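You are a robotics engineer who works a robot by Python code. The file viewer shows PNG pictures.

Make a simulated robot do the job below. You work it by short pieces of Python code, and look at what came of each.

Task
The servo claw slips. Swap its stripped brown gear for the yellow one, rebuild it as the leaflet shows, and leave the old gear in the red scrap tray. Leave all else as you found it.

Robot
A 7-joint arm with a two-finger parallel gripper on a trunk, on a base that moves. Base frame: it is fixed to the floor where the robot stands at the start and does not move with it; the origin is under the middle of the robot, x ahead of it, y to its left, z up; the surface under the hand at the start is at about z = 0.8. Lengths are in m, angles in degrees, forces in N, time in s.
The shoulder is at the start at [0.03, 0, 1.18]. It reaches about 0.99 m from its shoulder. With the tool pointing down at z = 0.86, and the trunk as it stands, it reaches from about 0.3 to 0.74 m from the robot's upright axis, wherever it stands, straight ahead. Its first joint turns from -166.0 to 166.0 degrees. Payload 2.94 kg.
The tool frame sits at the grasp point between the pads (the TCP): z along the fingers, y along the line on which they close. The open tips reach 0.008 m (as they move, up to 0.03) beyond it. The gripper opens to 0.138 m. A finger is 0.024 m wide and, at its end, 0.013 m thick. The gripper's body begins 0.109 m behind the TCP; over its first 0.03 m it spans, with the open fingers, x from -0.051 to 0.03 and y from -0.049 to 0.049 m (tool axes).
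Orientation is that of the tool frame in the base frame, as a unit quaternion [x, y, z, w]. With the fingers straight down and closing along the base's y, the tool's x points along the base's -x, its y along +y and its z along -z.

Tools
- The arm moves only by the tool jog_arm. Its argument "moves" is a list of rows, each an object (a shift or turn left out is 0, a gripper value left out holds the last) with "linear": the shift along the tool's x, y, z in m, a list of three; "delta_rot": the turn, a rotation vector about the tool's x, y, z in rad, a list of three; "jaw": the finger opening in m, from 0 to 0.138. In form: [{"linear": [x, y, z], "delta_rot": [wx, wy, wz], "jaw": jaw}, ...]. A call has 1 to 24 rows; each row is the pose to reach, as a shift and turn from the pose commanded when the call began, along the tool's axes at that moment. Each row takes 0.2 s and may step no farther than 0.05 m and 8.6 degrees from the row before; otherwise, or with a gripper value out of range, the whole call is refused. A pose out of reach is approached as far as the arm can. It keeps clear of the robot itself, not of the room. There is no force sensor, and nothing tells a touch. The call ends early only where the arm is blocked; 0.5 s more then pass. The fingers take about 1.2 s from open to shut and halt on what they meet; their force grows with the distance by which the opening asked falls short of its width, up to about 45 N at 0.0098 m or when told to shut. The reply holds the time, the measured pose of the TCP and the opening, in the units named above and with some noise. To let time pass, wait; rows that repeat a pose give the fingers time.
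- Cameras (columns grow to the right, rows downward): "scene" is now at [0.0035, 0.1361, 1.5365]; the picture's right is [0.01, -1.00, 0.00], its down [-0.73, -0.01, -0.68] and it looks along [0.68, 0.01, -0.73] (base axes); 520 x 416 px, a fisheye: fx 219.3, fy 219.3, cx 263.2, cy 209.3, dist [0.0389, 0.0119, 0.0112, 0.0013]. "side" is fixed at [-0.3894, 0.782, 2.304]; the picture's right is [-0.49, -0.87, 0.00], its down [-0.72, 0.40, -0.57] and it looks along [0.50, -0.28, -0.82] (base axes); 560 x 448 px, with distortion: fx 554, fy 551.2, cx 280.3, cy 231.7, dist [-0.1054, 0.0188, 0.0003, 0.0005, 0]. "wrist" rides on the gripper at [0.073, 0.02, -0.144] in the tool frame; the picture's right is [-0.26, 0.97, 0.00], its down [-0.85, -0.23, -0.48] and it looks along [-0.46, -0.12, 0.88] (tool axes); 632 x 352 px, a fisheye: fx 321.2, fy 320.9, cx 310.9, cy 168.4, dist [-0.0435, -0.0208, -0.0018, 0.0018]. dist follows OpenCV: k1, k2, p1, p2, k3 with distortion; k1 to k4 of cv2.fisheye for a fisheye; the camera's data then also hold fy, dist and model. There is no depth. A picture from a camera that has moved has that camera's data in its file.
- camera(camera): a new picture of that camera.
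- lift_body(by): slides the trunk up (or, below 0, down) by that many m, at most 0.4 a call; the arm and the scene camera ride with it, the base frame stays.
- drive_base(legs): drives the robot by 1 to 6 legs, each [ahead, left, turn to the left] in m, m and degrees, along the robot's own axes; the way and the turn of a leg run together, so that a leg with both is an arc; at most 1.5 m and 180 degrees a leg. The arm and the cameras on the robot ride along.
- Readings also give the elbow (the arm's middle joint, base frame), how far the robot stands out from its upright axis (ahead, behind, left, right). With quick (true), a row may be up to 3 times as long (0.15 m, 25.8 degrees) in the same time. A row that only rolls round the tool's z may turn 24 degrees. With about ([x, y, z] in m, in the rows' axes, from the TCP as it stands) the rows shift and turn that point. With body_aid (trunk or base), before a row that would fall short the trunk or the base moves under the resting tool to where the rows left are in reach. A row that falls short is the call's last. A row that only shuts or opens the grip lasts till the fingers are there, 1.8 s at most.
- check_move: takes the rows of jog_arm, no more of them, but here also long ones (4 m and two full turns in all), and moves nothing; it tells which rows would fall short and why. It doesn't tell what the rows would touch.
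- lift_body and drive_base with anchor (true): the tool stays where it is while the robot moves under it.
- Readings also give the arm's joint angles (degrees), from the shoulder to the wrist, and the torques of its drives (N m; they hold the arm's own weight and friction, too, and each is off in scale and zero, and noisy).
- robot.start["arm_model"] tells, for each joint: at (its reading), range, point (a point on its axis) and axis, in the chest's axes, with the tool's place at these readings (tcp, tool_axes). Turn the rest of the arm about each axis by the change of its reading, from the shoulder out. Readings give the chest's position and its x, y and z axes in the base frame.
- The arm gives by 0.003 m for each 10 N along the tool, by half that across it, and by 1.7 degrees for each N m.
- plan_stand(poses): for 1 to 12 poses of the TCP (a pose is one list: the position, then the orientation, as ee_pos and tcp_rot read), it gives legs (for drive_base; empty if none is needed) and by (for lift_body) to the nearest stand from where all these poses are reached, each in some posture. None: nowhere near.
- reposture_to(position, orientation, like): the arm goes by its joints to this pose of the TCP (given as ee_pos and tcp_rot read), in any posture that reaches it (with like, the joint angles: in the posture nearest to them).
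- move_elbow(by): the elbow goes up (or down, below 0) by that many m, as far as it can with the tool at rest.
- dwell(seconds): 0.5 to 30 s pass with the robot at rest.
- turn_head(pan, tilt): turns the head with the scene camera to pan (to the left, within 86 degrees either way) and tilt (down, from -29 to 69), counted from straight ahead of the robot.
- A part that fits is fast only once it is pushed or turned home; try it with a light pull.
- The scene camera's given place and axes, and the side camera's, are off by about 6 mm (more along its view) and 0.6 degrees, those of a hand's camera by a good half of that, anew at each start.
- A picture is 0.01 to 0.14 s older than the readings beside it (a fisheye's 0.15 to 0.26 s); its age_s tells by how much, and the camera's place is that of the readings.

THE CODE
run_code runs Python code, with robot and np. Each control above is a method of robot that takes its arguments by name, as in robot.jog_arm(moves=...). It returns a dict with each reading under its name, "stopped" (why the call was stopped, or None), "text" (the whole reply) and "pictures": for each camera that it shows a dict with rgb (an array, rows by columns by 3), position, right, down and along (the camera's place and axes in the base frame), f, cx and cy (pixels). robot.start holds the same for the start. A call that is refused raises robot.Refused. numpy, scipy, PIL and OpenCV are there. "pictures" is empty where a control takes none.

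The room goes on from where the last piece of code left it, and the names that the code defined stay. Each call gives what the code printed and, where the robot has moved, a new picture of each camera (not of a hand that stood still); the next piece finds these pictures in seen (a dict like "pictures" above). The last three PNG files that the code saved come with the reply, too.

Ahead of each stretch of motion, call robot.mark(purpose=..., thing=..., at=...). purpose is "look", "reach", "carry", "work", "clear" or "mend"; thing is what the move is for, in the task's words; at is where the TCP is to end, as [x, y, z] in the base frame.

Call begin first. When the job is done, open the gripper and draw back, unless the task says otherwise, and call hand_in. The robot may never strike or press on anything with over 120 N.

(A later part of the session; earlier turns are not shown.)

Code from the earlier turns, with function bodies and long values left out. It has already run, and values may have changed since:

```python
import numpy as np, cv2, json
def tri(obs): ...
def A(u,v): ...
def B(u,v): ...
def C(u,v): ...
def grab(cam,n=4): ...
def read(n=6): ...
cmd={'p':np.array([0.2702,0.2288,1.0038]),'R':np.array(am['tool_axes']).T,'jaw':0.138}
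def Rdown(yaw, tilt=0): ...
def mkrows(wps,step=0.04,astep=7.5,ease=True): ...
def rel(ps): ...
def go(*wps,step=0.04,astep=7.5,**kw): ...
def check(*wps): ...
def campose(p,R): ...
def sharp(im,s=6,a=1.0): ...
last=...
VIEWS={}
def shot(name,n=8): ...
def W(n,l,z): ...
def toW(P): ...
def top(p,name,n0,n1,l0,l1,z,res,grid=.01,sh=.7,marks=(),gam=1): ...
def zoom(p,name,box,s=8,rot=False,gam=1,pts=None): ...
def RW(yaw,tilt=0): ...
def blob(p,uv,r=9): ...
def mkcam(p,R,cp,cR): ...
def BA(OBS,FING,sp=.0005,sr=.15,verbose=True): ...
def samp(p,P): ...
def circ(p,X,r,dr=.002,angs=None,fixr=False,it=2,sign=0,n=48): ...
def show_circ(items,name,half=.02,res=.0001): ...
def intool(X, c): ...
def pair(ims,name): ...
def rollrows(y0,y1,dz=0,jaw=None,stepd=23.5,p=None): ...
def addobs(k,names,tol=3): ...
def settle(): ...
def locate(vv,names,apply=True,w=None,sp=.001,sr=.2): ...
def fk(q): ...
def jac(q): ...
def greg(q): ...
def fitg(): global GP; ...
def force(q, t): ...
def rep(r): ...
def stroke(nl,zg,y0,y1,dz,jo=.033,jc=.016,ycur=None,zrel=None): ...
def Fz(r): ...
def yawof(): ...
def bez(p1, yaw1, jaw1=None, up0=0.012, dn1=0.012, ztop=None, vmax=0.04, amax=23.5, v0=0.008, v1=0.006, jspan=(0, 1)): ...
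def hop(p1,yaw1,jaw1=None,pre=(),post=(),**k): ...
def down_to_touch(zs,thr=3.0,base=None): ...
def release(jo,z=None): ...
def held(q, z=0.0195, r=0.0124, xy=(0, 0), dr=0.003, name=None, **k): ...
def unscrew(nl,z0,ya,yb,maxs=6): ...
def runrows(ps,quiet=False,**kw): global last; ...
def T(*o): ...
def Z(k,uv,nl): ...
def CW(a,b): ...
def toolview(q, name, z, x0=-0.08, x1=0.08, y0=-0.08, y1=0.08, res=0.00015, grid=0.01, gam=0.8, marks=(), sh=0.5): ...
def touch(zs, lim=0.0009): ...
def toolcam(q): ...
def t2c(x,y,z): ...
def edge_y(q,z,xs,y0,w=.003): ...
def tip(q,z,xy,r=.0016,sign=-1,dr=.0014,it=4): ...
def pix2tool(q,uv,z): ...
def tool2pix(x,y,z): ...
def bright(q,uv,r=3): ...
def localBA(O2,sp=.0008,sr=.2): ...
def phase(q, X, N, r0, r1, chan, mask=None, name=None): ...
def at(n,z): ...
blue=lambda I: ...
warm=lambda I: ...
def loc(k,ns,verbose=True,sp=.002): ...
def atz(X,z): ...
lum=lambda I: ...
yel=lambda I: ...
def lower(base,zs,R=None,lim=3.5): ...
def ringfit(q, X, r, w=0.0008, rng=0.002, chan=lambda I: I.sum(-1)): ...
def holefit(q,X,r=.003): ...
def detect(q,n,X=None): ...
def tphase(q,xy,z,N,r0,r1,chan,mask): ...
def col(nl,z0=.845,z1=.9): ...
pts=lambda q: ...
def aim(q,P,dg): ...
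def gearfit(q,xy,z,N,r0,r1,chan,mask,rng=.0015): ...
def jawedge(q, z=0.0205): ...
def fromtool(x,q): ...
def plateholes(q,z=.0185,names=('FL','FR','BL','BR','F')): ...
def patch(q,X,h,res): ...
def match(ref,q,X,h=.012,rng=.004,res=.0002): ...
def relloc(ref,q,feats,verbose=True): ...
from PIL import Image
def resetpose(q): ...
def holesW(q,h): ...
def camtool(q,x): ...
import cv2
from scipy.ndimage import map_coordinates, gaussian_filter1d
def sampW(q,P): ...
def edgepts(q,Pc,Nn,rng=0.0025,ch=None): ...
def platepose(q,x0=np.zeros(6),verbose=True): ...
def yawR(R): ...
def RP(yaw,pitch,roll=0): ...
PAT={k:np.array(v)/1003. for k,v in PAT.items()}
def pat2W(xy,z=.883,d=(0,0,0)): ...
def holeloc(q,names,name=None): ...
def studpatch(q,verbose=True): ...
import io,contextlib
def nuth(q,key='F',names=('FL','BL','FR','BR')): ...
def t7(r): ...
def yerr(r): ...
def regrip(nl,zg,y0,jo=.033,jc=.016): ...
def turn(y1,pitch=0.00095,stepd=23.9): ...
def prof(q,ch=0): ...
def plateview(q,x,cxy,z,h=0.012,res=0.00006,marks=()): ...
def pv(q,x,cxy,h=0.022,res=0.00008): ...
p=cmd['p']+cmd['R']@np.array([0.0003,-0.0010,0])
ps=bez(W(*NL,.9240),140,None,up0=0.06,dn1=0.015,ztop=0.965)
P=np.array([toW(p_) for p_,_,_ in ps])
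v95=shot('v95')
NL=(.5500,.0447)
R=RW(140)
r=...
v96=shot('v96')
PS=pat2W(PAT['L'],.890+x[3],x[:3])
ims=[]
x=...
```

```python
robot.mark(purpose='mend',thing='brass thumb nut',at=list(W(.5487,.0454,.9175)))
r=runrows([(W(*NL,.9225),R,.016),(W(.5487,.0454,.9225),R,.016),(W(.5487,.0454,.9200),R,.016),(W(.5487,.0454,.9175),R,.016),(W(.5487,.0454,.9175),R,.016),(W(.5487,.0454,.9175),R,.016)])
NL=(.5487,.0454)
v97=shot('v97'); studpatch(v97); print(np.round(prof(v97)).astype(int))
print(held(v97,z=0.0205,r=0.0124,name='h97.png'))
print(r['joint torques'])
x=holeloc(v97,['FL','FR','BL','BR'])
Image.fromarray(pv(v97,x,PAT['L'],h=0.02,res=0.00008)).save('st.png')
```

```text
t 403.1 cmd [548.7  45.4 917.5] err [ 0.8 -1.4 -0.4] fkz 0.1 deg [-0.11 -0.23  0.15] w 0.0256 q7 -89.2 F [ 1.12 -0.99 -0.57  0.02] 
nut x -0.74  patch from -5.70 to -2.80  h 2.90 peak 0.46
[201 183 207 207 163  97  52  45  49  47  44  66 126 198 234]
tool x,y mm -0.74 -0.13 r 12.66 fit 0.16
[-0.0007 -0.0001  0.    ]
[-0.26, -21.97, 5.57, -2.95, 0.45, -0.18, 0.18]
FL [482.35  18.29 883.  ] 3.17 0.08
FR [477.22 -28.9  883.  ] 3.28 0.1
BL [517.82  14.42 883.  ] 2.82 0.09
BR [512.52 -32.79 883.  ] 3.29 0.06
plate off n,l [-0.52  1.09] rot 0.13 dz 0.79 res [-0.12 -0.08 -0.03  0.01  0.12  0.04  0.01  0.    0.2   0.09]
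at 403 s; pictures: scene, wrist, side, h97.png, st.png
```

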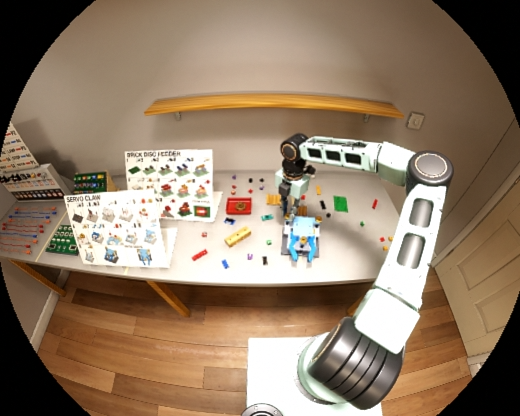

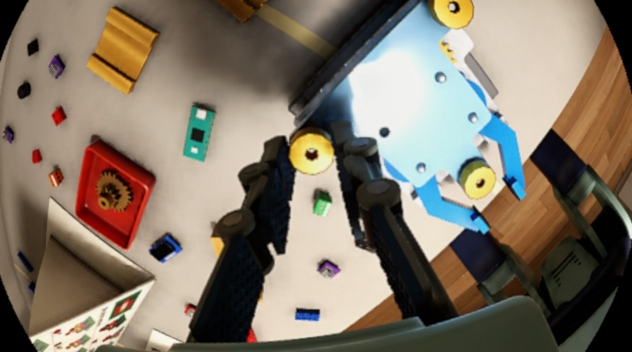

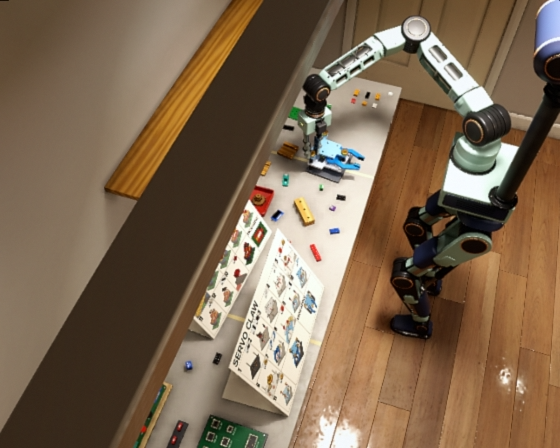

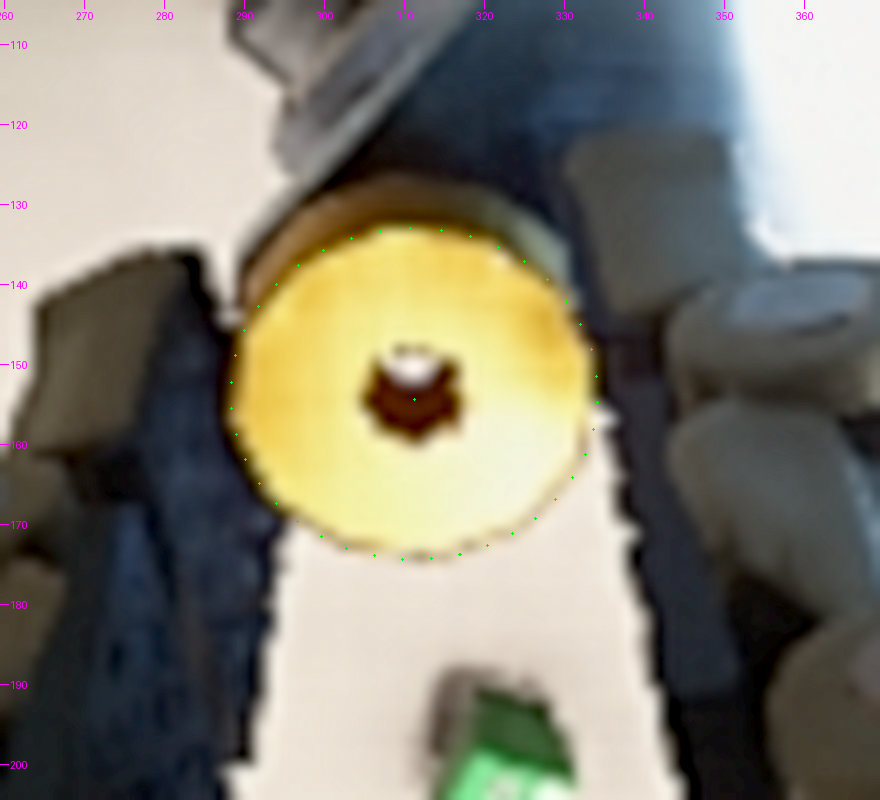

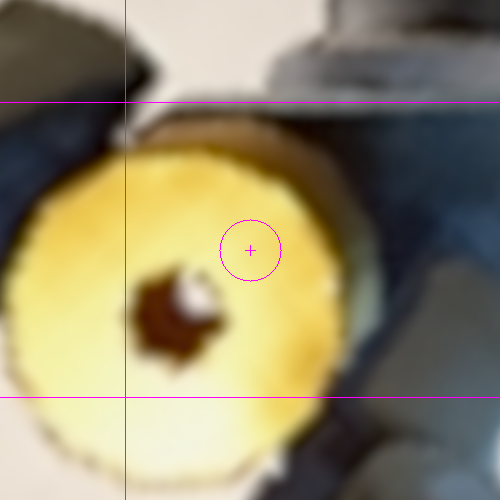

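```python
NL=(.5485,.0453)
robot.mark(purpose='work',thing='brass thumb nut',at=list(W(*NL,.9148)))
p=W(*NL,.9156)
r=runrows([(p,RW(140),.016)]+rollrows(140,-122,dz=-0.0008,stepd=23.9,p=p)); cmd['yaw']=-122
v98=shot('v98'); studpatch(v98); print(np.round(prof(v98)).astype(int)); held(v98,z=0.0205,r=0.0124)
print(r['joint angles'])
regrip(NL,.9162,210)
r=turn(-122,pitch=0.0013)
settle()
v99=shot('v99'); studpatch(v99); print(np.round(prof(v99)).astype(int))
print(held(v99,z=0.0205,r=0.0124,name='h99.png'))
```

```text
t 405.9 cmd [548.5  45.3 914.8] err [ 0.8 -2.4  1.1] fkz 1.2 deg [ 0.18 -0.15 -0.31] w 0.0256 q7 150.7 F [3.3  0.21 0.41 0.04] 
nut x -0.58  patch from -2.15 to -0.70  h 1.45 peak 0.00
[55 42 25 14 18 30 39 40 40 37 35 36 44 57 68]
tool x,y mm -0.58 -0.23 r 12.58 fit 0.2
[19.2, 44.7, 33.4, 97.3, -31.7, 47.6, 150.7]
t 410.5 cmd [548.5  45.3 916.2] err [-0.4 -1.7 -0.4] fkz -0.7 deg [ 0.    0.   -0.19] w 0.0259 q7 -157.3 F [ 0.71 -0.62  0.41  0.05] 
t 413.7 cmd [548.5  45.3 915. ] err [ 0.3 -3.   0.1] fkz -0.5 deg [ 0.16  0.01 -0.31] w 0.0259 q7 151.7 F [ 1.32 -2.02 -1.2   0.  ] 
   yaw -122 t7 -0.02 yaw err -0.31
nut x -0.10  patch from -1.25 to 0.70  h 1.95 peak 0.00
[ 47  31  15   6   6  11  19  24  24  23  20  27  58 101 127]
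tool x,y mm -0.1 -0.21 r 12.61 fit 0.2
[-0.0001 -0.0002  0.    ]
at 414 s; pictures: scene, wrist, side, h99.png
```

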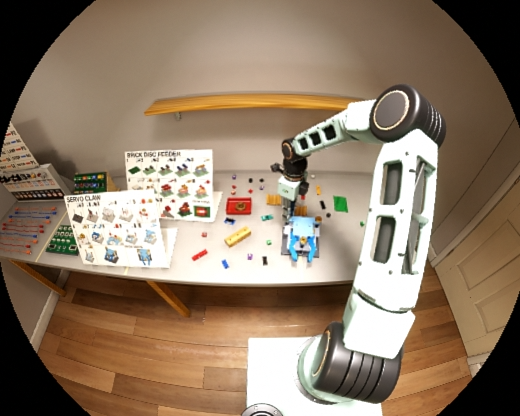

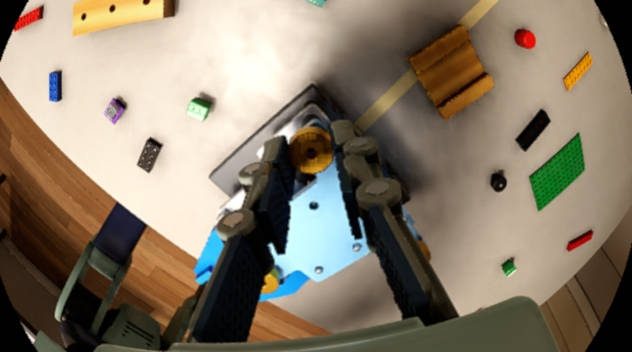

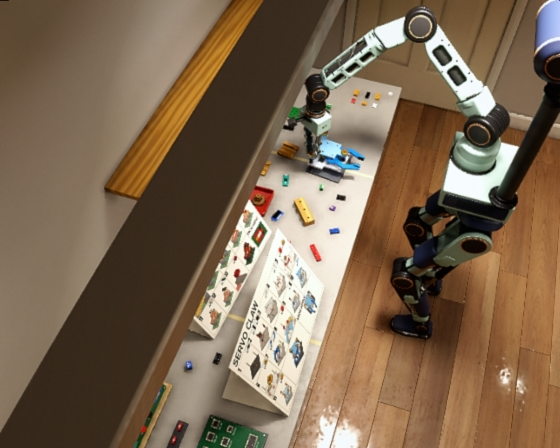

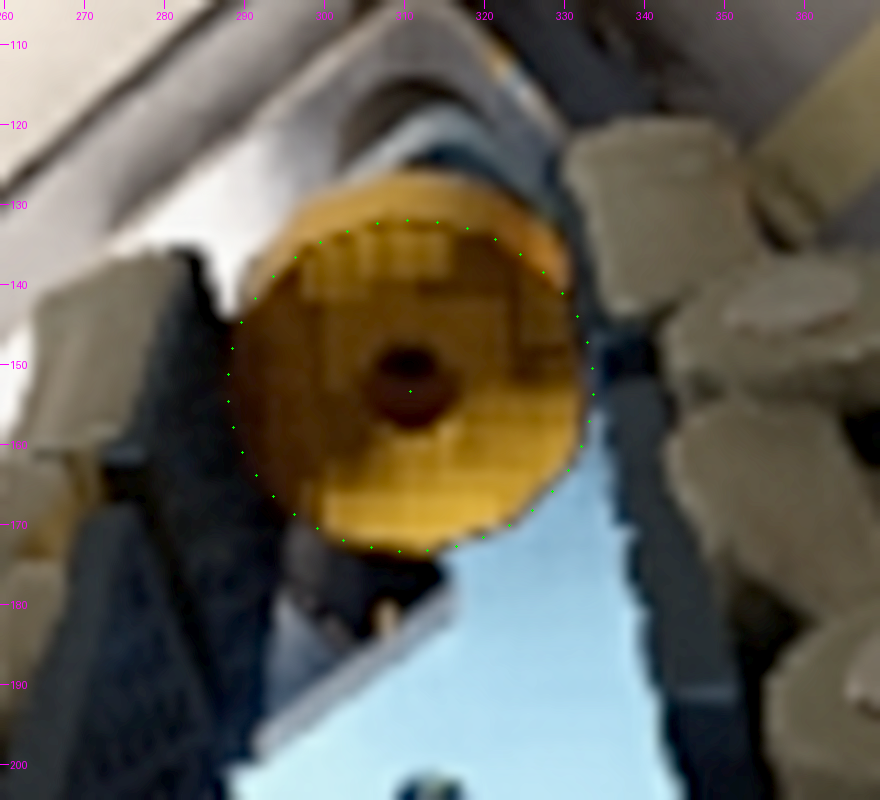

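```python
robot.mark(purpose='work',thing='brass thumb nut',at=list(W(*NL,.9135)))
for zg in (.9153,.9144):
    regrip(NL,zg,210)
    r=turn(-122,pitch=0.001)
    if t7(r)>0.15: break
v100=shot('v100'); print(np.round(prof(v100)).astype(int))
print(held(v100,z=0.0205,r=0.0124,name='h100.png'))
```

```text
t 418.8 cmd [548.5  45.3 915.3] err [-0.2 -1.6  0.1] fkz -0.1 deg [0.   0.   0.06] w 0.0259 q7 -157.6 F [-0.22  0.37  0.29  0.04] 
t 422.3 cmd [548.5  45.3 914.4] err [ 0.2 -2.   0.4] fkz -0.1 deg [ 0.09 -0.07 -0.39] w 0.0259 q7 152.5 F [ 0.92 -2.36 -0.03  0.02] 
   yaw -122 t7 0.00 yaw err -0.39
t 426.8 cmd [548.5  45.3 914.4] err [ 0.4 -1.5  0.3] fkz 1.1 deg [-0.07  0.09 -0.03] w 0.0255 q7 -157.6 F [ 1.62 -0.66  0.42 -0.07] 
t 430.0 cmd [548.5  45.3 913.5] err [-0.2 -1.9  1.6] fkz 1.3 deg [ 0.34 -0.13 -0.47] w 0.0255 q7 153.2 F [ 2.74 -0.82  1.12  0.06] 
   yaw -122 t7 0.07 yaw err -0.47
[38 46 52 53 52 50 45 31 17 14 15 20 32 48 56]
tool x,y mm -0.03 -0.43 r 12.53 fit 0.15
[-0.     -0.0004  0.    ]
at 430 s; pictures: scene, wrist, side, h100.png
```

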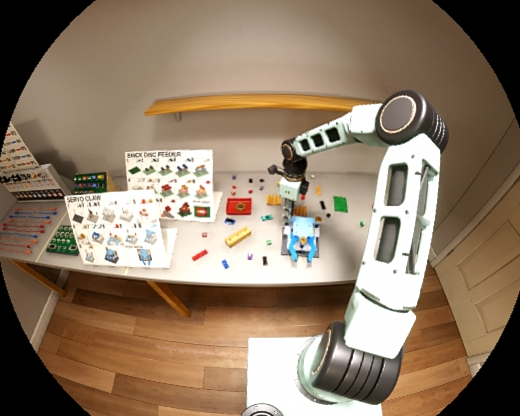

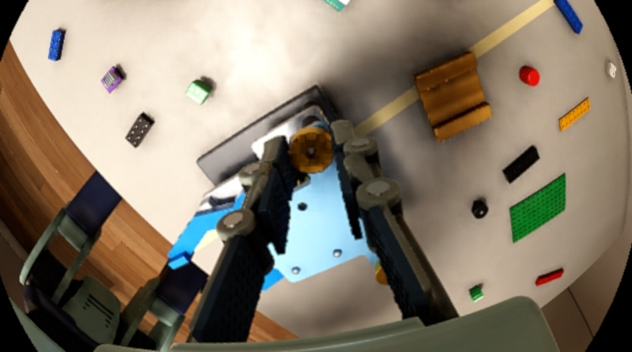

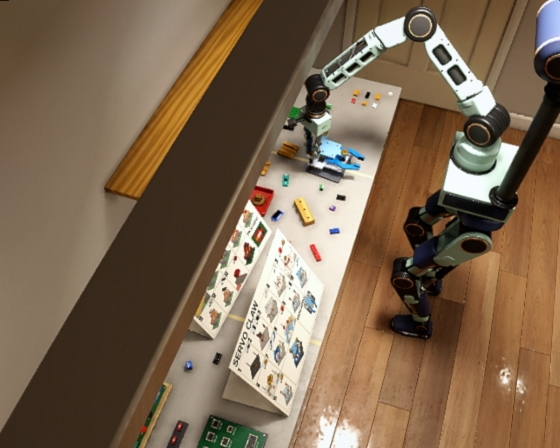

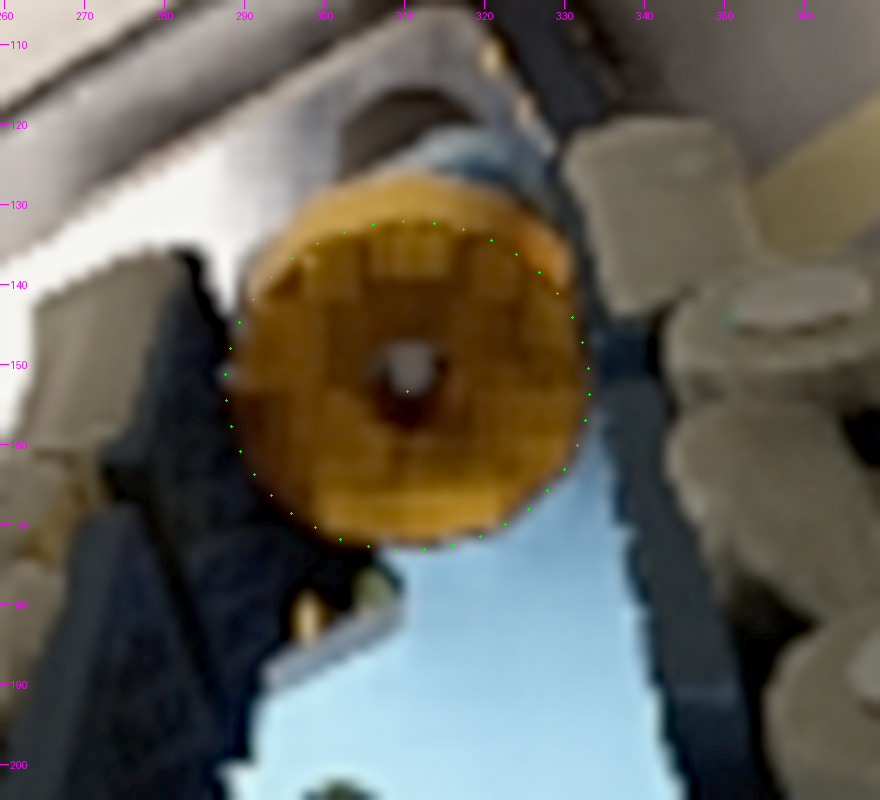

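```python
robot.mark(purpose='work',thing='brass thumb nut',at=list(W(*NL,.9127)))
regrip(NL,.9135,210)
for y in (43,-28,-70,-94,-112):
    r=turn(y)
    if t7(r)>0.26: break
v101=shot('v101'); print(np.round(prof(v101)).astype(int)); studpatch(v101)
print(held(v101,z=0.0205,r=0.0124,name='h101.png'))
```

```text
t 434.6 cmd [548.5  45.3 913.5] err [-1.2 -1.7 -0.9] fkz -0.6 deg [-0.07  0.09 -0.1 ] w 0.0255 q7 -157.2 F [ 1.1  -0.94  0.44 -0.04] 
t 436.4 cmd [548.5  45.3 913.1] err [ 1.6 -1.  -0.1] fkz -0.5 deg [ 0.49 -0.02  0.09] w 0.0255 q7 4.6 F [ 4.35  4.21 -4.29  0.16] 
   yaw 43 t7 0.17 yaw err 0.09
t 437.5 cmd [548.5  45.3 912.9] err [ 2.6 -1.7 -1. ] fkz -0.3 deg [ 0.24 -0.09 -0.02] w 0.0255 q7 70.7 F [ 5.03 -0.66  0.2   0.1 ] 
   yaw -28 t7 0.11 yaw err -0.02
t 438.4 cmd [548.5  45.3 912.8] err [ 2.3 -2.4 -0.4] fkz -0.5 deg [ 0.28 -0.31 -0.29] w 0.0255 q7 109.0 F [ 5.19 -1.29 -4.61  0.11] 
   yaw -70 t7 0.09 yaw err -0.29
t 439.2 cmd [548.5  45.3 912.7] err [ 0.4 -2.6 -0.7] fkz -0.4 deg [ 0.1  -0.31  0.15] w 0.0255 q7 129.9 F [ 2.69 -2.13 -2.67  0.26] 
   yaw -94 t7 0.24 yaw err 0.15
t 439.7 cmd [548.5  45.3 912.7] err [ 0.  -2.4 -1. ] fkz -0.7 deg [-0.04 -0.25  0.15] w 0.026 q7 144.9 F [-0.66 -1.96 -0.53  0.19] 
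   yaw -112 t7 0.20 yaw err 0.15
[40 43 47 47 45 45 45 40 33 32 32 35 45 59 68]
nut x 0.08  patch from -5.20 to -0.35  h 4.85 peak 0.01
tool x,y mm 0.08 -0.45 r 12.49 fit 0.2
[ 0.0001 -0.0005  0.    ]
at 440 s; pictures: scene, wrist, side, h101.png
```

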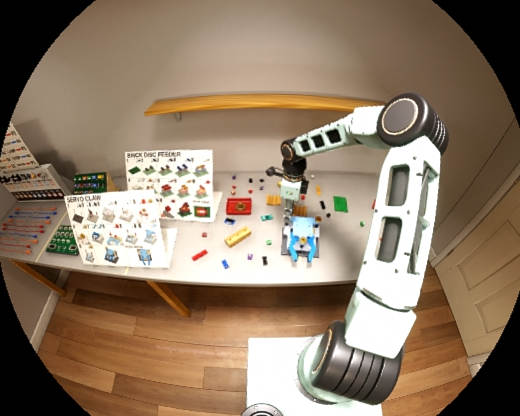

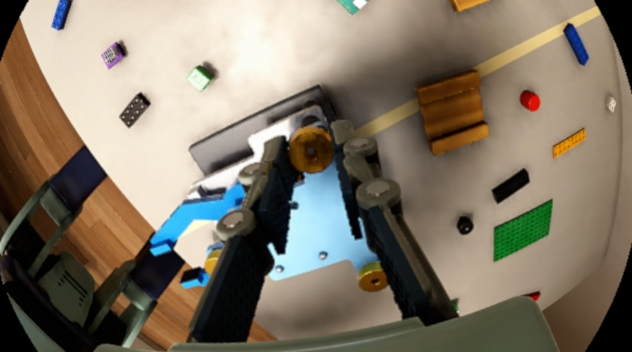

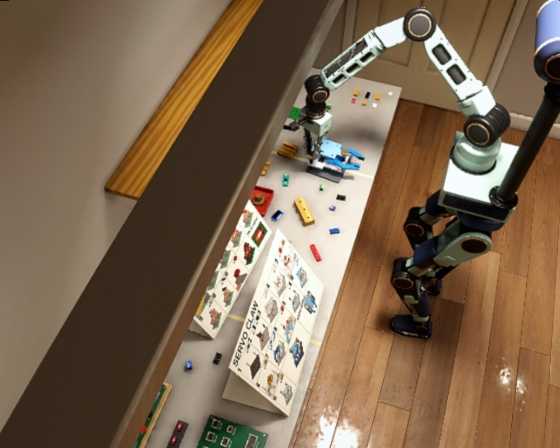

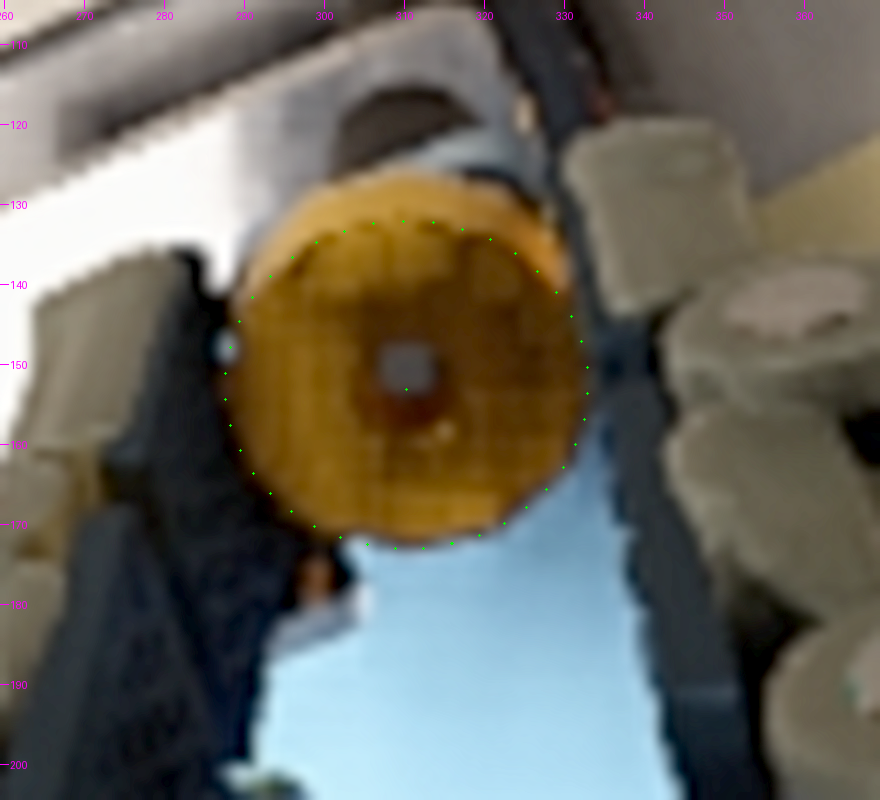

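```python
for v in ['v14','v17','v93','v84','v100','v101']: print(v,np.round(prof(VIEWS[v],0)).astype(int),np.round(prof(VIEWS[v],2)).astype(int))
r=turn(-124)
settle()
v102=shot('v102'); print(np.round(prof(v102)).astype(int)); studpatch(v102)
ims=[(255*(np.array(Image.fromarray(q['rgb']).crop((281,123,341,183)).resize((600,600),Image.BICUBIC))/255)**0.7).astype(np.uint8) for q in (v101,v102)]
Image.fromarray(np.hstack(ims)).save('st.png')
```

```text
v14 [ 95 140 192 205 200 193 176 135  68  22  21  71 154 221 250] [ 38 101 163 182 178 171 156 116  52   4   0   1  32  63  73]
v17 [196 195 222 239 242 241 227 182 117  65  45  57 107 181 239] [ 63 108 177 218 231 231 215 164  91  30  -1   4  34  97 144]
v93 [ 59  78 115 140 145 143 131 101  54  19  12  37  91 158 204] [ 16  46  91 121 128 126 115  88  42   6   0   0   6  30  47]
v84 [208 171 129 115 115 114 112  91  58  40  37  51  94 159 187] [51 49 51 72 88 93 91 67 30  4  0  0  5 41 56]
v100 [38 46 52 53 52 50 45 31 17 14 15 20 32 48 56] [ 5 18 32 38 39 39 33 19  4  0  0  0  0  5  5]
v101 [40 43 47 47 45 45 45 40 33 32 32 35 45 59 68] [ 5 16 29 36 38 37 33 22  8  1  0  0  0  4  7]
t 440.5 cmd [548.5  45.3 912.6] err [ 0.1 -3.4 -0.1] fkz -0.1 deg [-0.06 -0.25  0.07] w 0.026 q7 155.9 F [ 0.9  -2.49 -4.18  0.19] 
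   yaw -124 t7 0.15 yaw err 0.07
[ 57  40  19   7   5   7  17  29  31  28  25  34  76 131 159]
nut x -0.26  patch from -0.65 to 0.75  h 1.40 peak 0.00
at 441 s; pictures: scene, wrist, side, st.png
```

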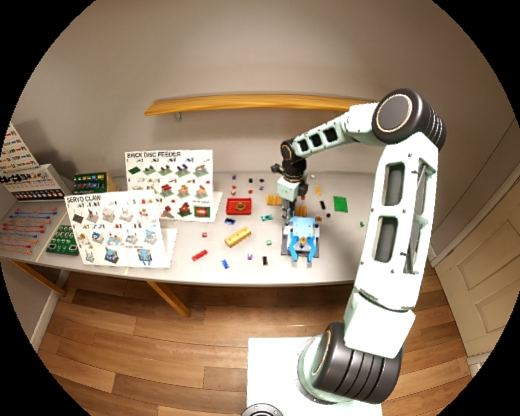

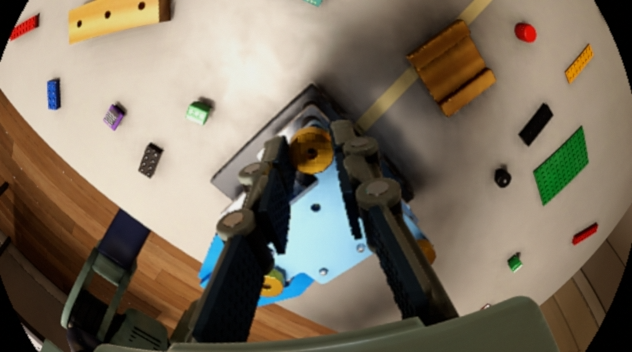

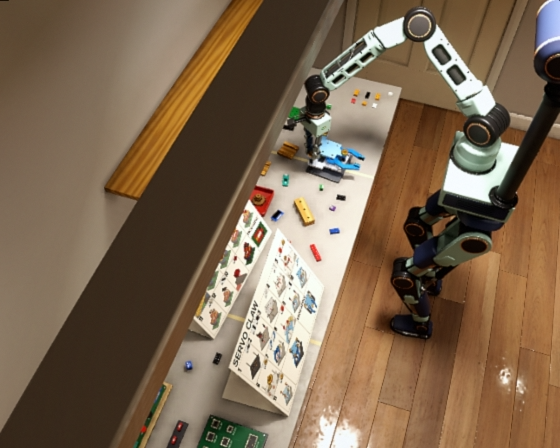

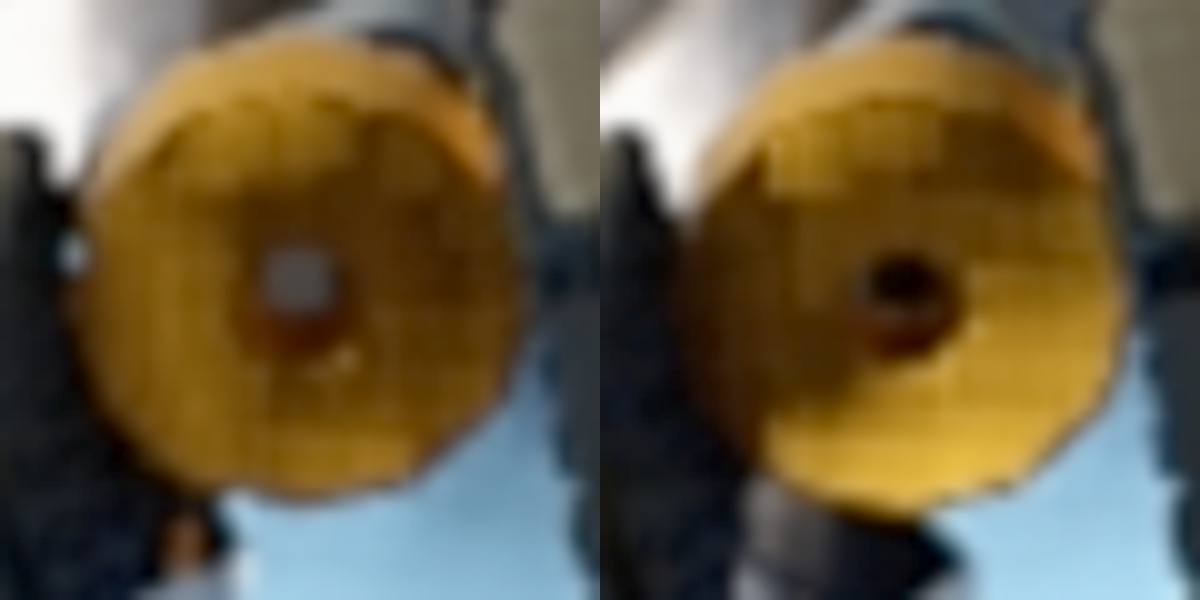

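```python
for v in ['v5','v83','v86','v98','v99','v100','v101','v102']:
    print(v); [print('   ',np.round(prof(VIEWS[v],c)).astype(int)) for c in range(3)]
def facets(q):
    with contextlib.redirect_stdout(io.StringIO()):
        c=held(q,z=0.0205,r=0.0124)
    an=np.radians(np.arange(0,360,2.)); rr=np.arange(0.0108,0.0145,0.00004)
    im=q['rgb'].astype(float); out=[]
    for a in an:
        uv=np.array([np.array(tool2pix(c[0]+r_*np.cos(a),c[1]+r_*np.sin(a),0.0205)).ravel() for r_ in (rr[0],rr[-1])])
        U=np.linspace(uv[0],uv[1],len(rr))
        pr=np.stack([map_coordinates(im[...,k],[U[:,1],U[:,0]],order=3) for k in range(3)],1)
        g=np.linalg.norm(gaussian_filter1d(pr,4,axis=0,order=1),axis=1); i=np.argmax(g[5:-5])+5
        out.append((rr[i],g[i]))
    return an,np.array(out)
import matplotlib
matplotlib.use('Agg')
import matplotlib.pyplot as plt
vs=['v84','v85b','v85','v86','v92','v93','v100','v101','v102']
fig,ax=plt.subplots(len(vs),1,figsize=(12,14))
for a_,v in zip(ax,vs):
    an,o=facets(VIEWS[v]); a_.scatter(np.degrees(an),o[:,0]*1000,s=o[:,1]*6); a_.set_ylim(11.8,13.2); a_.set_ylabel(v); a_.set_xticks(range(0,361,15)); a_.grid()
plt.tight_layout(); plt.savefig('st.png',dpi=90)
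```

```text
v5
    [ 52  35  17   7   5   5   8  13  18  20  20  29  67 114 135]
    [28 16  4  0  1  0  1  4  5  5  4  8 38 75 89]
    [ 5  0  0  0  0  0  0  1  1  0  0  0  0 17 17]
v83
    [65 43 21  7  5  5  7 12 18 21 20 22 37 62 84]
    [37 23  7  0  1  1  2  3  6  6  4  4 15 34 50]
    [7 2 0 0 0 0 0 0 2 2 0 0 0 2 7]
v86
    [32 26 16  8  5  5  6 12 19 25 26 27 30 31 30]
    [14 11  5  1  1  1  1  2  4  5  5  5  8 11 11]
    [2 1 0 0 0 0 0 0 0 1 0 0 0 1 0]
v98
    [55 42 25 14 18 30 39 40 40 37 35 36 44 57 68]
    [29 20  8  1  3 11 14 13 12 10  8 10 17 28 37]
    [5 2 0 0 0 1 3 1 1 0 0 0 0 3 3]
v99
    [ 47  31  15   6   6  11  19  24  24  23  20  27  58 101 127]
    [24 13  4  0  0  2  5  7  6  4  2  5 29 64 84]
    [ 3  1  0  0  0  0  2  3  2  0  0  0  1 10 18]
v100
    [38 46 52 53 52 50 45 31 17 14 15 20 32 48 56]
    [19 29 40 44 45 43 37 22  6  2  1  4 12 24 30]
    [ 5 18 32 38 39 39 33 19  4  0  0  0  0  5  5]
v101
    [40 43 47 47 45 45 45 40 33 32 32 35 45 59 68]
    [20 27 36 41 41 40 37 28 15  9  7  9 17 31 39]
    [ 5 16 29 36 38 37 33 22  8  1  0  0  0  4  7]
v102
    [ 57  40  19   7   5   7  17  29  31  28  25  34  76 131 159]
    [ 31  19   6   1   1   1   7  14  12   7   3  10  44  90 111]
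    [ 5  1  0  0  0  0  1  5  3  0  0  0  3 22 29]
Traceback (most recent call last):
  File "code144", line 15, in <module>
    import matplotlib
ModuleNotFoundError: No module named 'matplotlib'
at 441 s; pictures: none, as the robot has not moved
```

```python
ims=[]
for v in ['v99','v102','v17']:
    q=VIEWS[v]
    with contextlib.redirect_stdout(io.StringIO()):
        c=held(q,z=0.0205,r=0.0124)
    uv=np.array(tool2pix(c[0],c[1],0.0205)).ravel(); print(v,np.round(uv,2),round(yawR(q['tR']),1),np.round(toW(q['tp'])*1000,1))
    M=np.array([[10,0,300-10*uv[0]],[0,10,480-10*uv[1]]],float)
    im=cv2.warpAffine(q['rgb'],M,(600,1100),flags=cv2.INTER_CUBIC); im=(255*(im/255)**0.7).astype(np.uint8).copy()
    for y in range(0,1100,50): cv2.line(im,(0,y),(25,y),(255,0,255),1); cv2.line(im,(290,y),(310,y),(255,0,255),1)
    ims.append(im)
Image.fromarray(np.hstack(ims)).save('st.png')
vs=['v84','v85b','v85','v86','v92','v93','v100','v101','v102']
im=np.full((len(vs)*130,1100,3),255,np.uint8)
for i,v in enumerate(vs):
    an,o=facets(VIEWS[v])
    for d in range(0,361,15): cv2.line(im,(10+d*3,i*130),(10+d*3,i*130+125),(220,220,220),1)
    for a,(r_,g) in zip(an,o):
        y=int(i*130+65-(r_*1000-12.5)*90)
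        if i*130<y<i*130+130: cv2.circle(im,(int(10+np.degrees(a)*3),y),2,(0,0,200),-1)
    cv2.putText(im,v,(5,i*130+15),0,0.5,(200,0,0))
    m=(np.degrees(an)>120)&(np.degrees(an)<240); rr=o[m,0]-np.polyval(np.polyfit(an[m],o[m,0],2),an[m])
    print(v,[(k,round(abs(np.mean(rr*np.exp(-1j*k*an[m])))*2000,2),round(np.degrees(-np.angle(np.mean(rr*np.exp(-1j*k*an[m]))))/k,1)) for k in (12,14,16)])
Image.fromarray(im).save('fc.png')
```

```text
v99 [310.91 153.47] -122.0 [548.5  45.3 915. ]
v102 [310.99 153.72] -124.0 [548.5  45.3 912.6]
v17 [307.18 153.41] -138.0 [550.6  42.6 913.2]
v84 [(12, np.float64(0.16), np.float64(-2.2)), (14, np.float64(0.04), np.float64(-3.4)), (16, np.float64(0.04), np.float64(-8.9))]
v85b [(12, np.float64(0.15), np.float64(-2.3)), (14, np.float64(0.01), np.float64(-3.1)), (16, np.float64(0.05), np.float64(10.6))]
v85 [(12, np.float64(0.17), np.float64(-3.2)), (14, np.float64(0.11), np.float64(-4.0)), (16, np.float64(0.13), np.float64(8.8))]
v86 [(12, np.float64(0.26), np.float64(4.6)), (14, np.float64(0.2), np.float64(2.3)), (16, np.float64(0.07), np.float64(7.2))]
v92 [(12, np.float64(0.2), np.float64(0.4)), (14, np.float64(0.07), np.float64(4.8)), (16, np.float64(0.04), np.float64(-7.4))]
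v93 [(12, np.float64(0.25), np.float64(-14.2)), (14, np.float64(0.17), np.float64(-9.5)), (16, np.float64(0.06), np.float64(5.6))]
v100 [(12, np.float64(0.14), np.float64(-12.4)), (14, np.float64(0.04), np.float64(-0.8)), (16, np.float64(0.11), np.float64(-0.4))]
v101 [(12, np.float64(0.13), np.float64(12.6)), (14, np.float64(0.1), np.float64(8.7)), (16, np.float64(0.01), np.float64(8.0))]
v102 [(12, np.float64(0.13), np.float64(9.9)), (14, np.float64(0.07), np.float64(-7.4)), (16, np.float64(0.06), np.float64(7.4))]
at 441 s; pictures: st.png, fc.png
```

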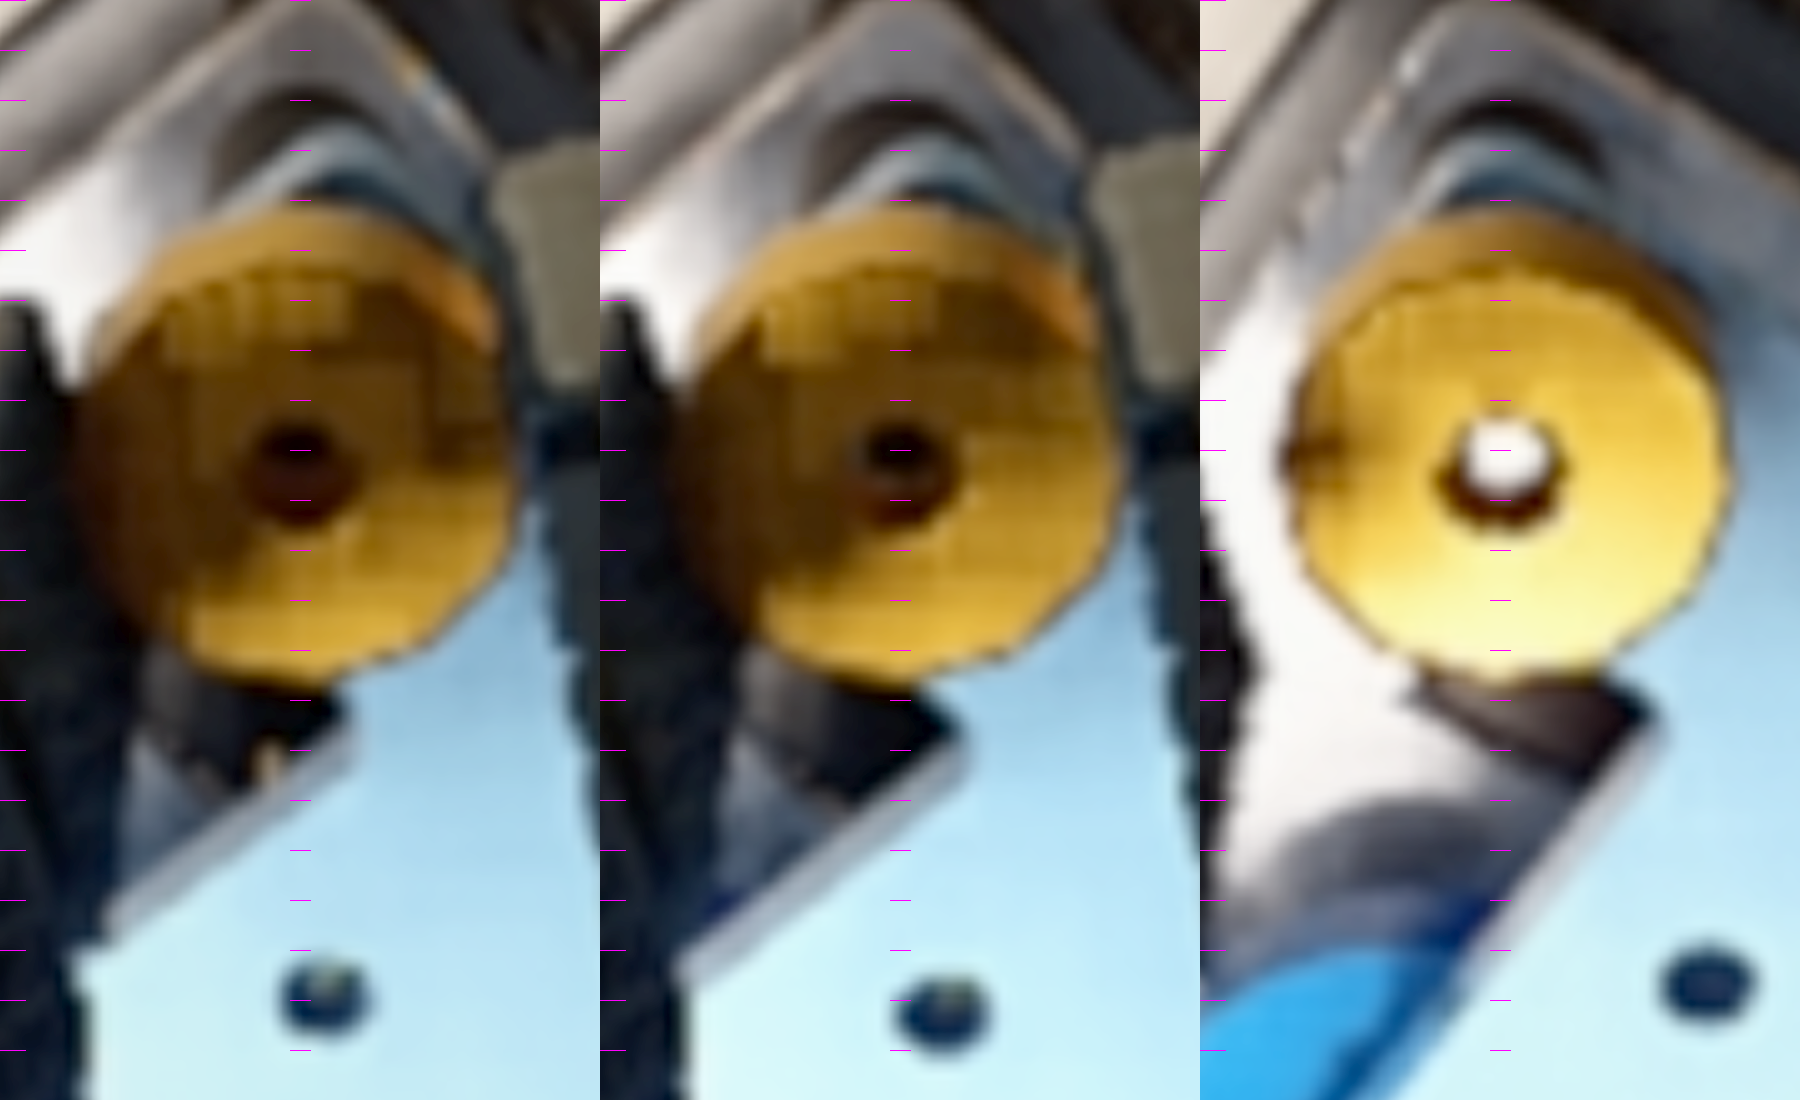

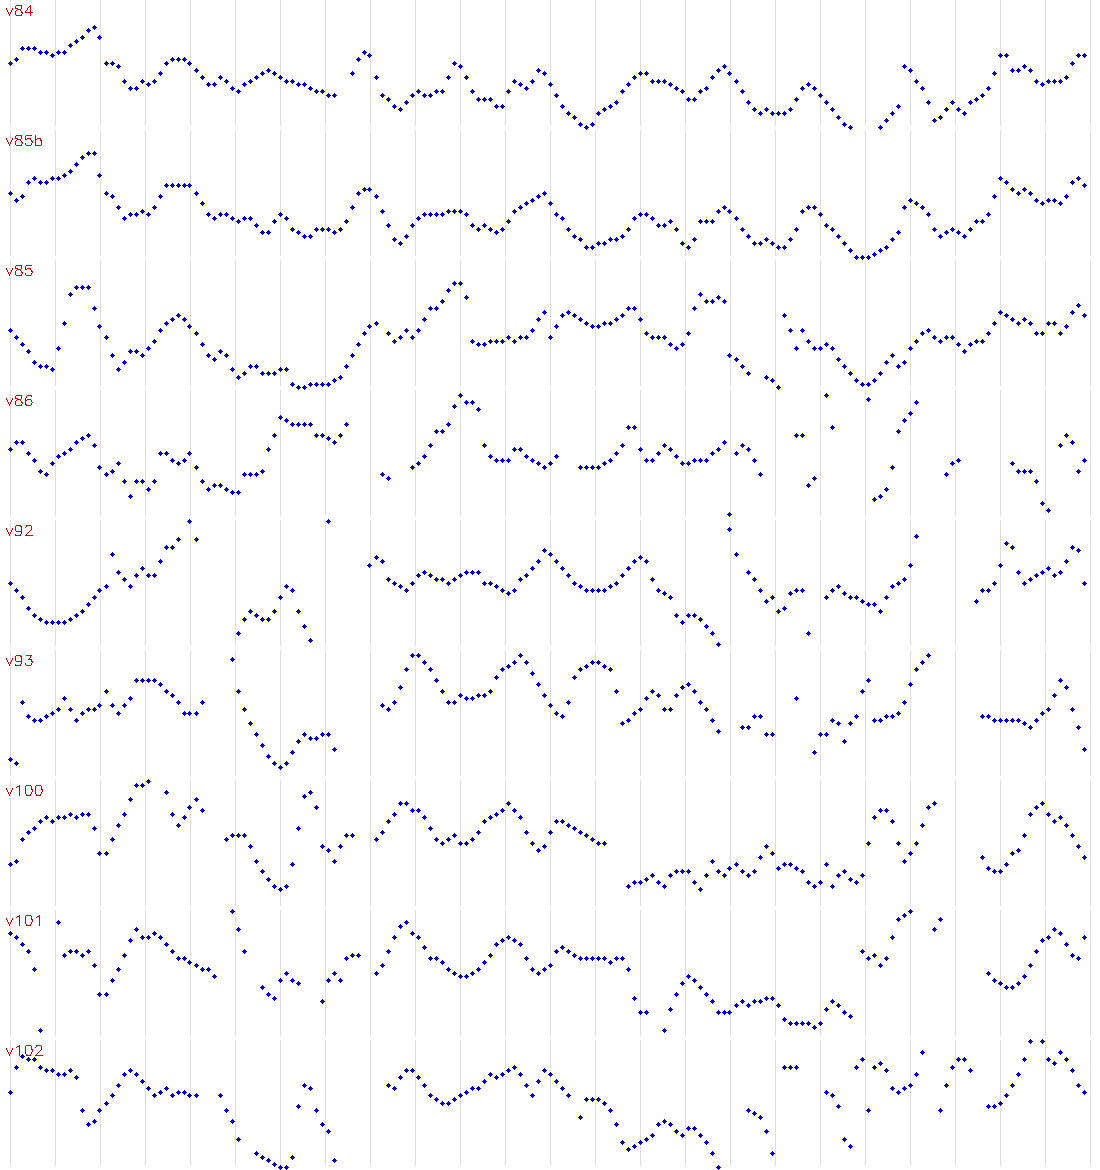

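```python
def darkc(q,uv0,r=7):
    x0,y0=int(round(uv0[0])),int(round(uv0[1]))
    im=q['rgb'][y0-r:y0+r+1,x0-r:x0+r+1].astype(float).mean(2)
    im=cv2.resize(im,None,fx=8,fy=8,interpolation=cv2.INTER_CUBIC)
    bg=np.median(np.concatenate([im[0],im[-1],im[:,0],im[:,-1]])); lo=np.percentile(im,8)
    m=(im<(bg+lo)/2+0.1*(bg-lo)).astype(np.uint8)
    cs,_=cv2.findContours(m,cv2.RETR_EXTERNAL,cv2.CHAIN_APPROX_NONE); c=max(cs,key=cv2.contourArea)
    (cx,cy),_,_=cv2.fitEllipse(c)
    return np.array([x0-r+(cx+.5)/8-.5,y0-r+(cy+.5)/8-.5])
def nutheight(v,uv0,key):
    q=VIEWS[v]; resetpose(q)
    with contextlib.redirect_stdout(io.StringIO()):
        c=held(q,z=0.0205,r=0.0124)
    uv=darkc(q,uv0); D=np.linalg.norm(PAT[key]-PAT['BL'])
    hs=np.arange(0.003,0.02,0.00005)
    d=np.array([np.linalg.norm(np.array(pix2tool(q,uv,0.0205+h)).ravel()[:2]-c[:2]) for h in hs])
    print(v,np.round(uv,1),'nut top above plate %.2f mm'%(1000*hs[np.argmin(abs(d-D))]))
nutheight('v17',(307.2+20.9,153.4+50.5),'L')
nutheight('v99',(311+2.5,153.5+51.7),'L')
nutheight('v102',(311+4.3,153.7+53.4),'L')
nutheight('v100',(302.5,207),'L')
```

```text
v17 [327.9 203.9] nut top above plate 11.50 mm
v99 [313.3 205.4] nut top above plate 12.75 mm
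v102 [315.3 207.3] nut top above plate 10.70 mm
v100 [302.  206.2] nut top above plate 11.25 mm
at 441 s; pictures: none, as the robot has not moved
```

```python
print(last["joints allow a turn about the tool's z of"], last['joint angles'], robot.start['arm_model'][-1] if isinstance(robot.start['arm_model'],list) else '')
rows=[{'linear':[0,0,0],'delta_rot':[0,0,float(np.radians(a))],'jaw':0.016} for a in (10,20,30,40)]
print(robot.check_move(moves=rows)['text'])
```

```text
[90.0, -350.0] [22.0, 46.6, 37.8, 97.3, -36.5, 49.0, 155.9] 
every row is in reach
at 441 s; pictures: scene, wrist, side
```

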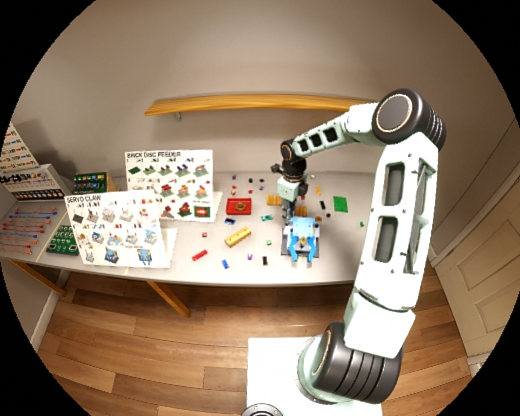

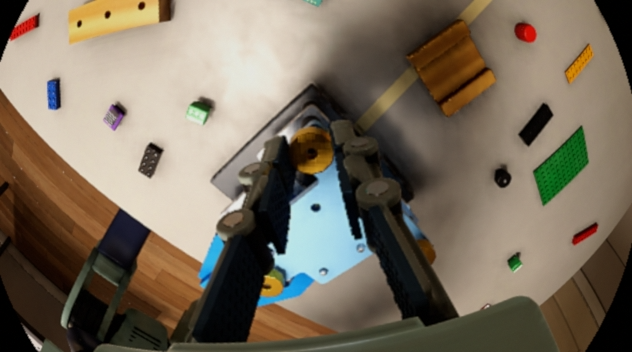

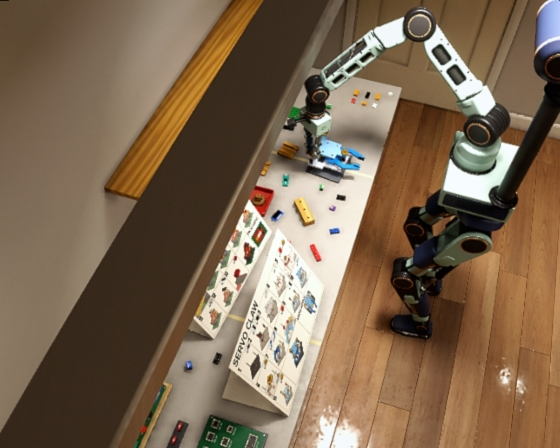

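```python
robot.mark(purpose='work',thing='brass thumb nut',at=list(W(*NL,.9126)))
regrip(NL,.9127,-53)
for y in (-88,-111):
    r=turn(y)
    if t7(r)>0.27: break
v103=shot('v103'); print(np.round(prof(v103,2)).astype(int))
```

```text
t 443.5 cmd [548.5  45.3 912.7] err [ 1.2 -1.8  0.2] fkz 0.9 deg [-0.15 -0.33 -0.05] w 0.0256 q7 93.5 F [ 1.56  1.29 -0.85  0.03] 
t 444.4 cmd [548.5  45.3 912.6] err [ 1.3 -2.7 -0. ] fkz -0.8 deg [-0.36  0.03  0.04] w 0.0256 q7 123.9 F [ 3.58 -0.56 -3.04  0.21] 
   yaw -88 t7 0.22 yaw err 0.04
t 445.2 cmd [548.5  45.3 912.5] err [-0.6 -0.8 -0. ] fkz -0.1 deg [ 0.09 -0.07  0.14] w 0.0256 q7 144.6 F [ 3.85  2.66 -5.49  0.28] 
   yaw -111 t7 0.30 yaw err 0.14
[ 4 18 39 50 52 51 47 33 13  1  0  0  0  4  5]
at 445 s; pictures: scene, wrist, side
```

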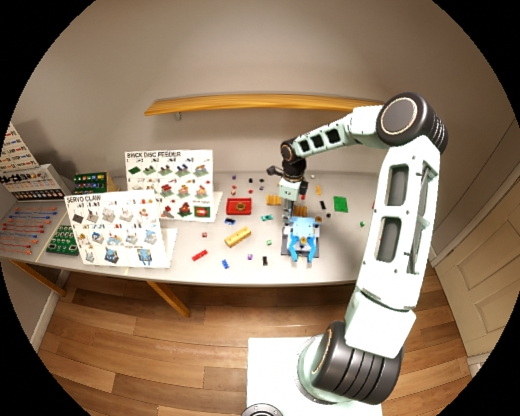

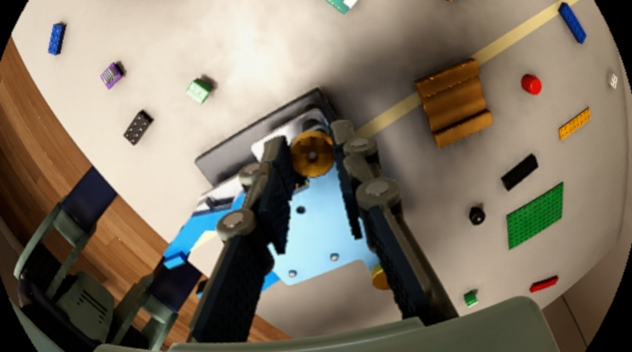

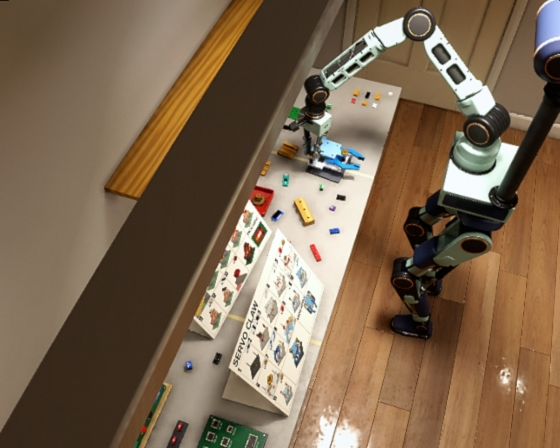

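```python
PE_=W(.445,-.01,1.03)
robot.mark(purpose='clear',thing='servo claw',at=list(PE_))
r=runrows([(cmd['p'].copy(),cmd['R'],0.042)])
ps=bez(PE_,-50,0.09,up0=0.035,dn1=0.0,ztop=1.03,jspan=(0.35,1))
for p_,R_,j in ps: print(np.round(toW(p_)*1000,1),round(yawR(R_),1),round(j,3))
P=np.array([toW(p_) for p_,_,_ in ps])
assert all(z>0.93 for n,l,z in P if n<0.546)
r=hop(PE_,-50,0.09,up0=0.035,dn1=0.0,ztop=1.03,jspan=(0.35,1))
settle()
v104=shot('v104')
Image.fromarray(v104['rgb']).resize((1896,1056),Image.LANCZOS).save('fin.png')
```

```text
t 445.8 cmd [548.5  45.3 912.5] err [-1.9 -2.9  2. ] fkz 1.0 deg [ 0.25 -0.04 -0.12] w 0.0423 q7 144.6 F [ 0.28  0.54 -2.12 -0.04] 
[548.5  45.3 927.9] -111.0 0.042
[548.1  45.1 957.2] -108.8 0.042
[540.3  40.9 987.8] -100.4 0.042
[ 524.7   32.6 1008.5] -92.0 0.042
[ 504.7   21.9 1021.2] -83.6 0.049
[ 483.4   10.5 1027.9] -75.2 0.059
[ 464.3    0.3 1030.3] -66.8 0.07
[ 450.4   -7.1 1030.4] -58.4 0.08
[ 445.  -10. 1030.] -50.0 0.09
t 448.0 cmd [ 445.  -10. 1030.] err [-1.1 -1.4 -0.7] fkz -0.6 deg [ 0.34 -0.02  0.18] w 0.0897 q7 80.5 F [ 0.07  0.45  0.23 -0.04]
at 448 s; pictures: scene, wrist, side, fin.png
```

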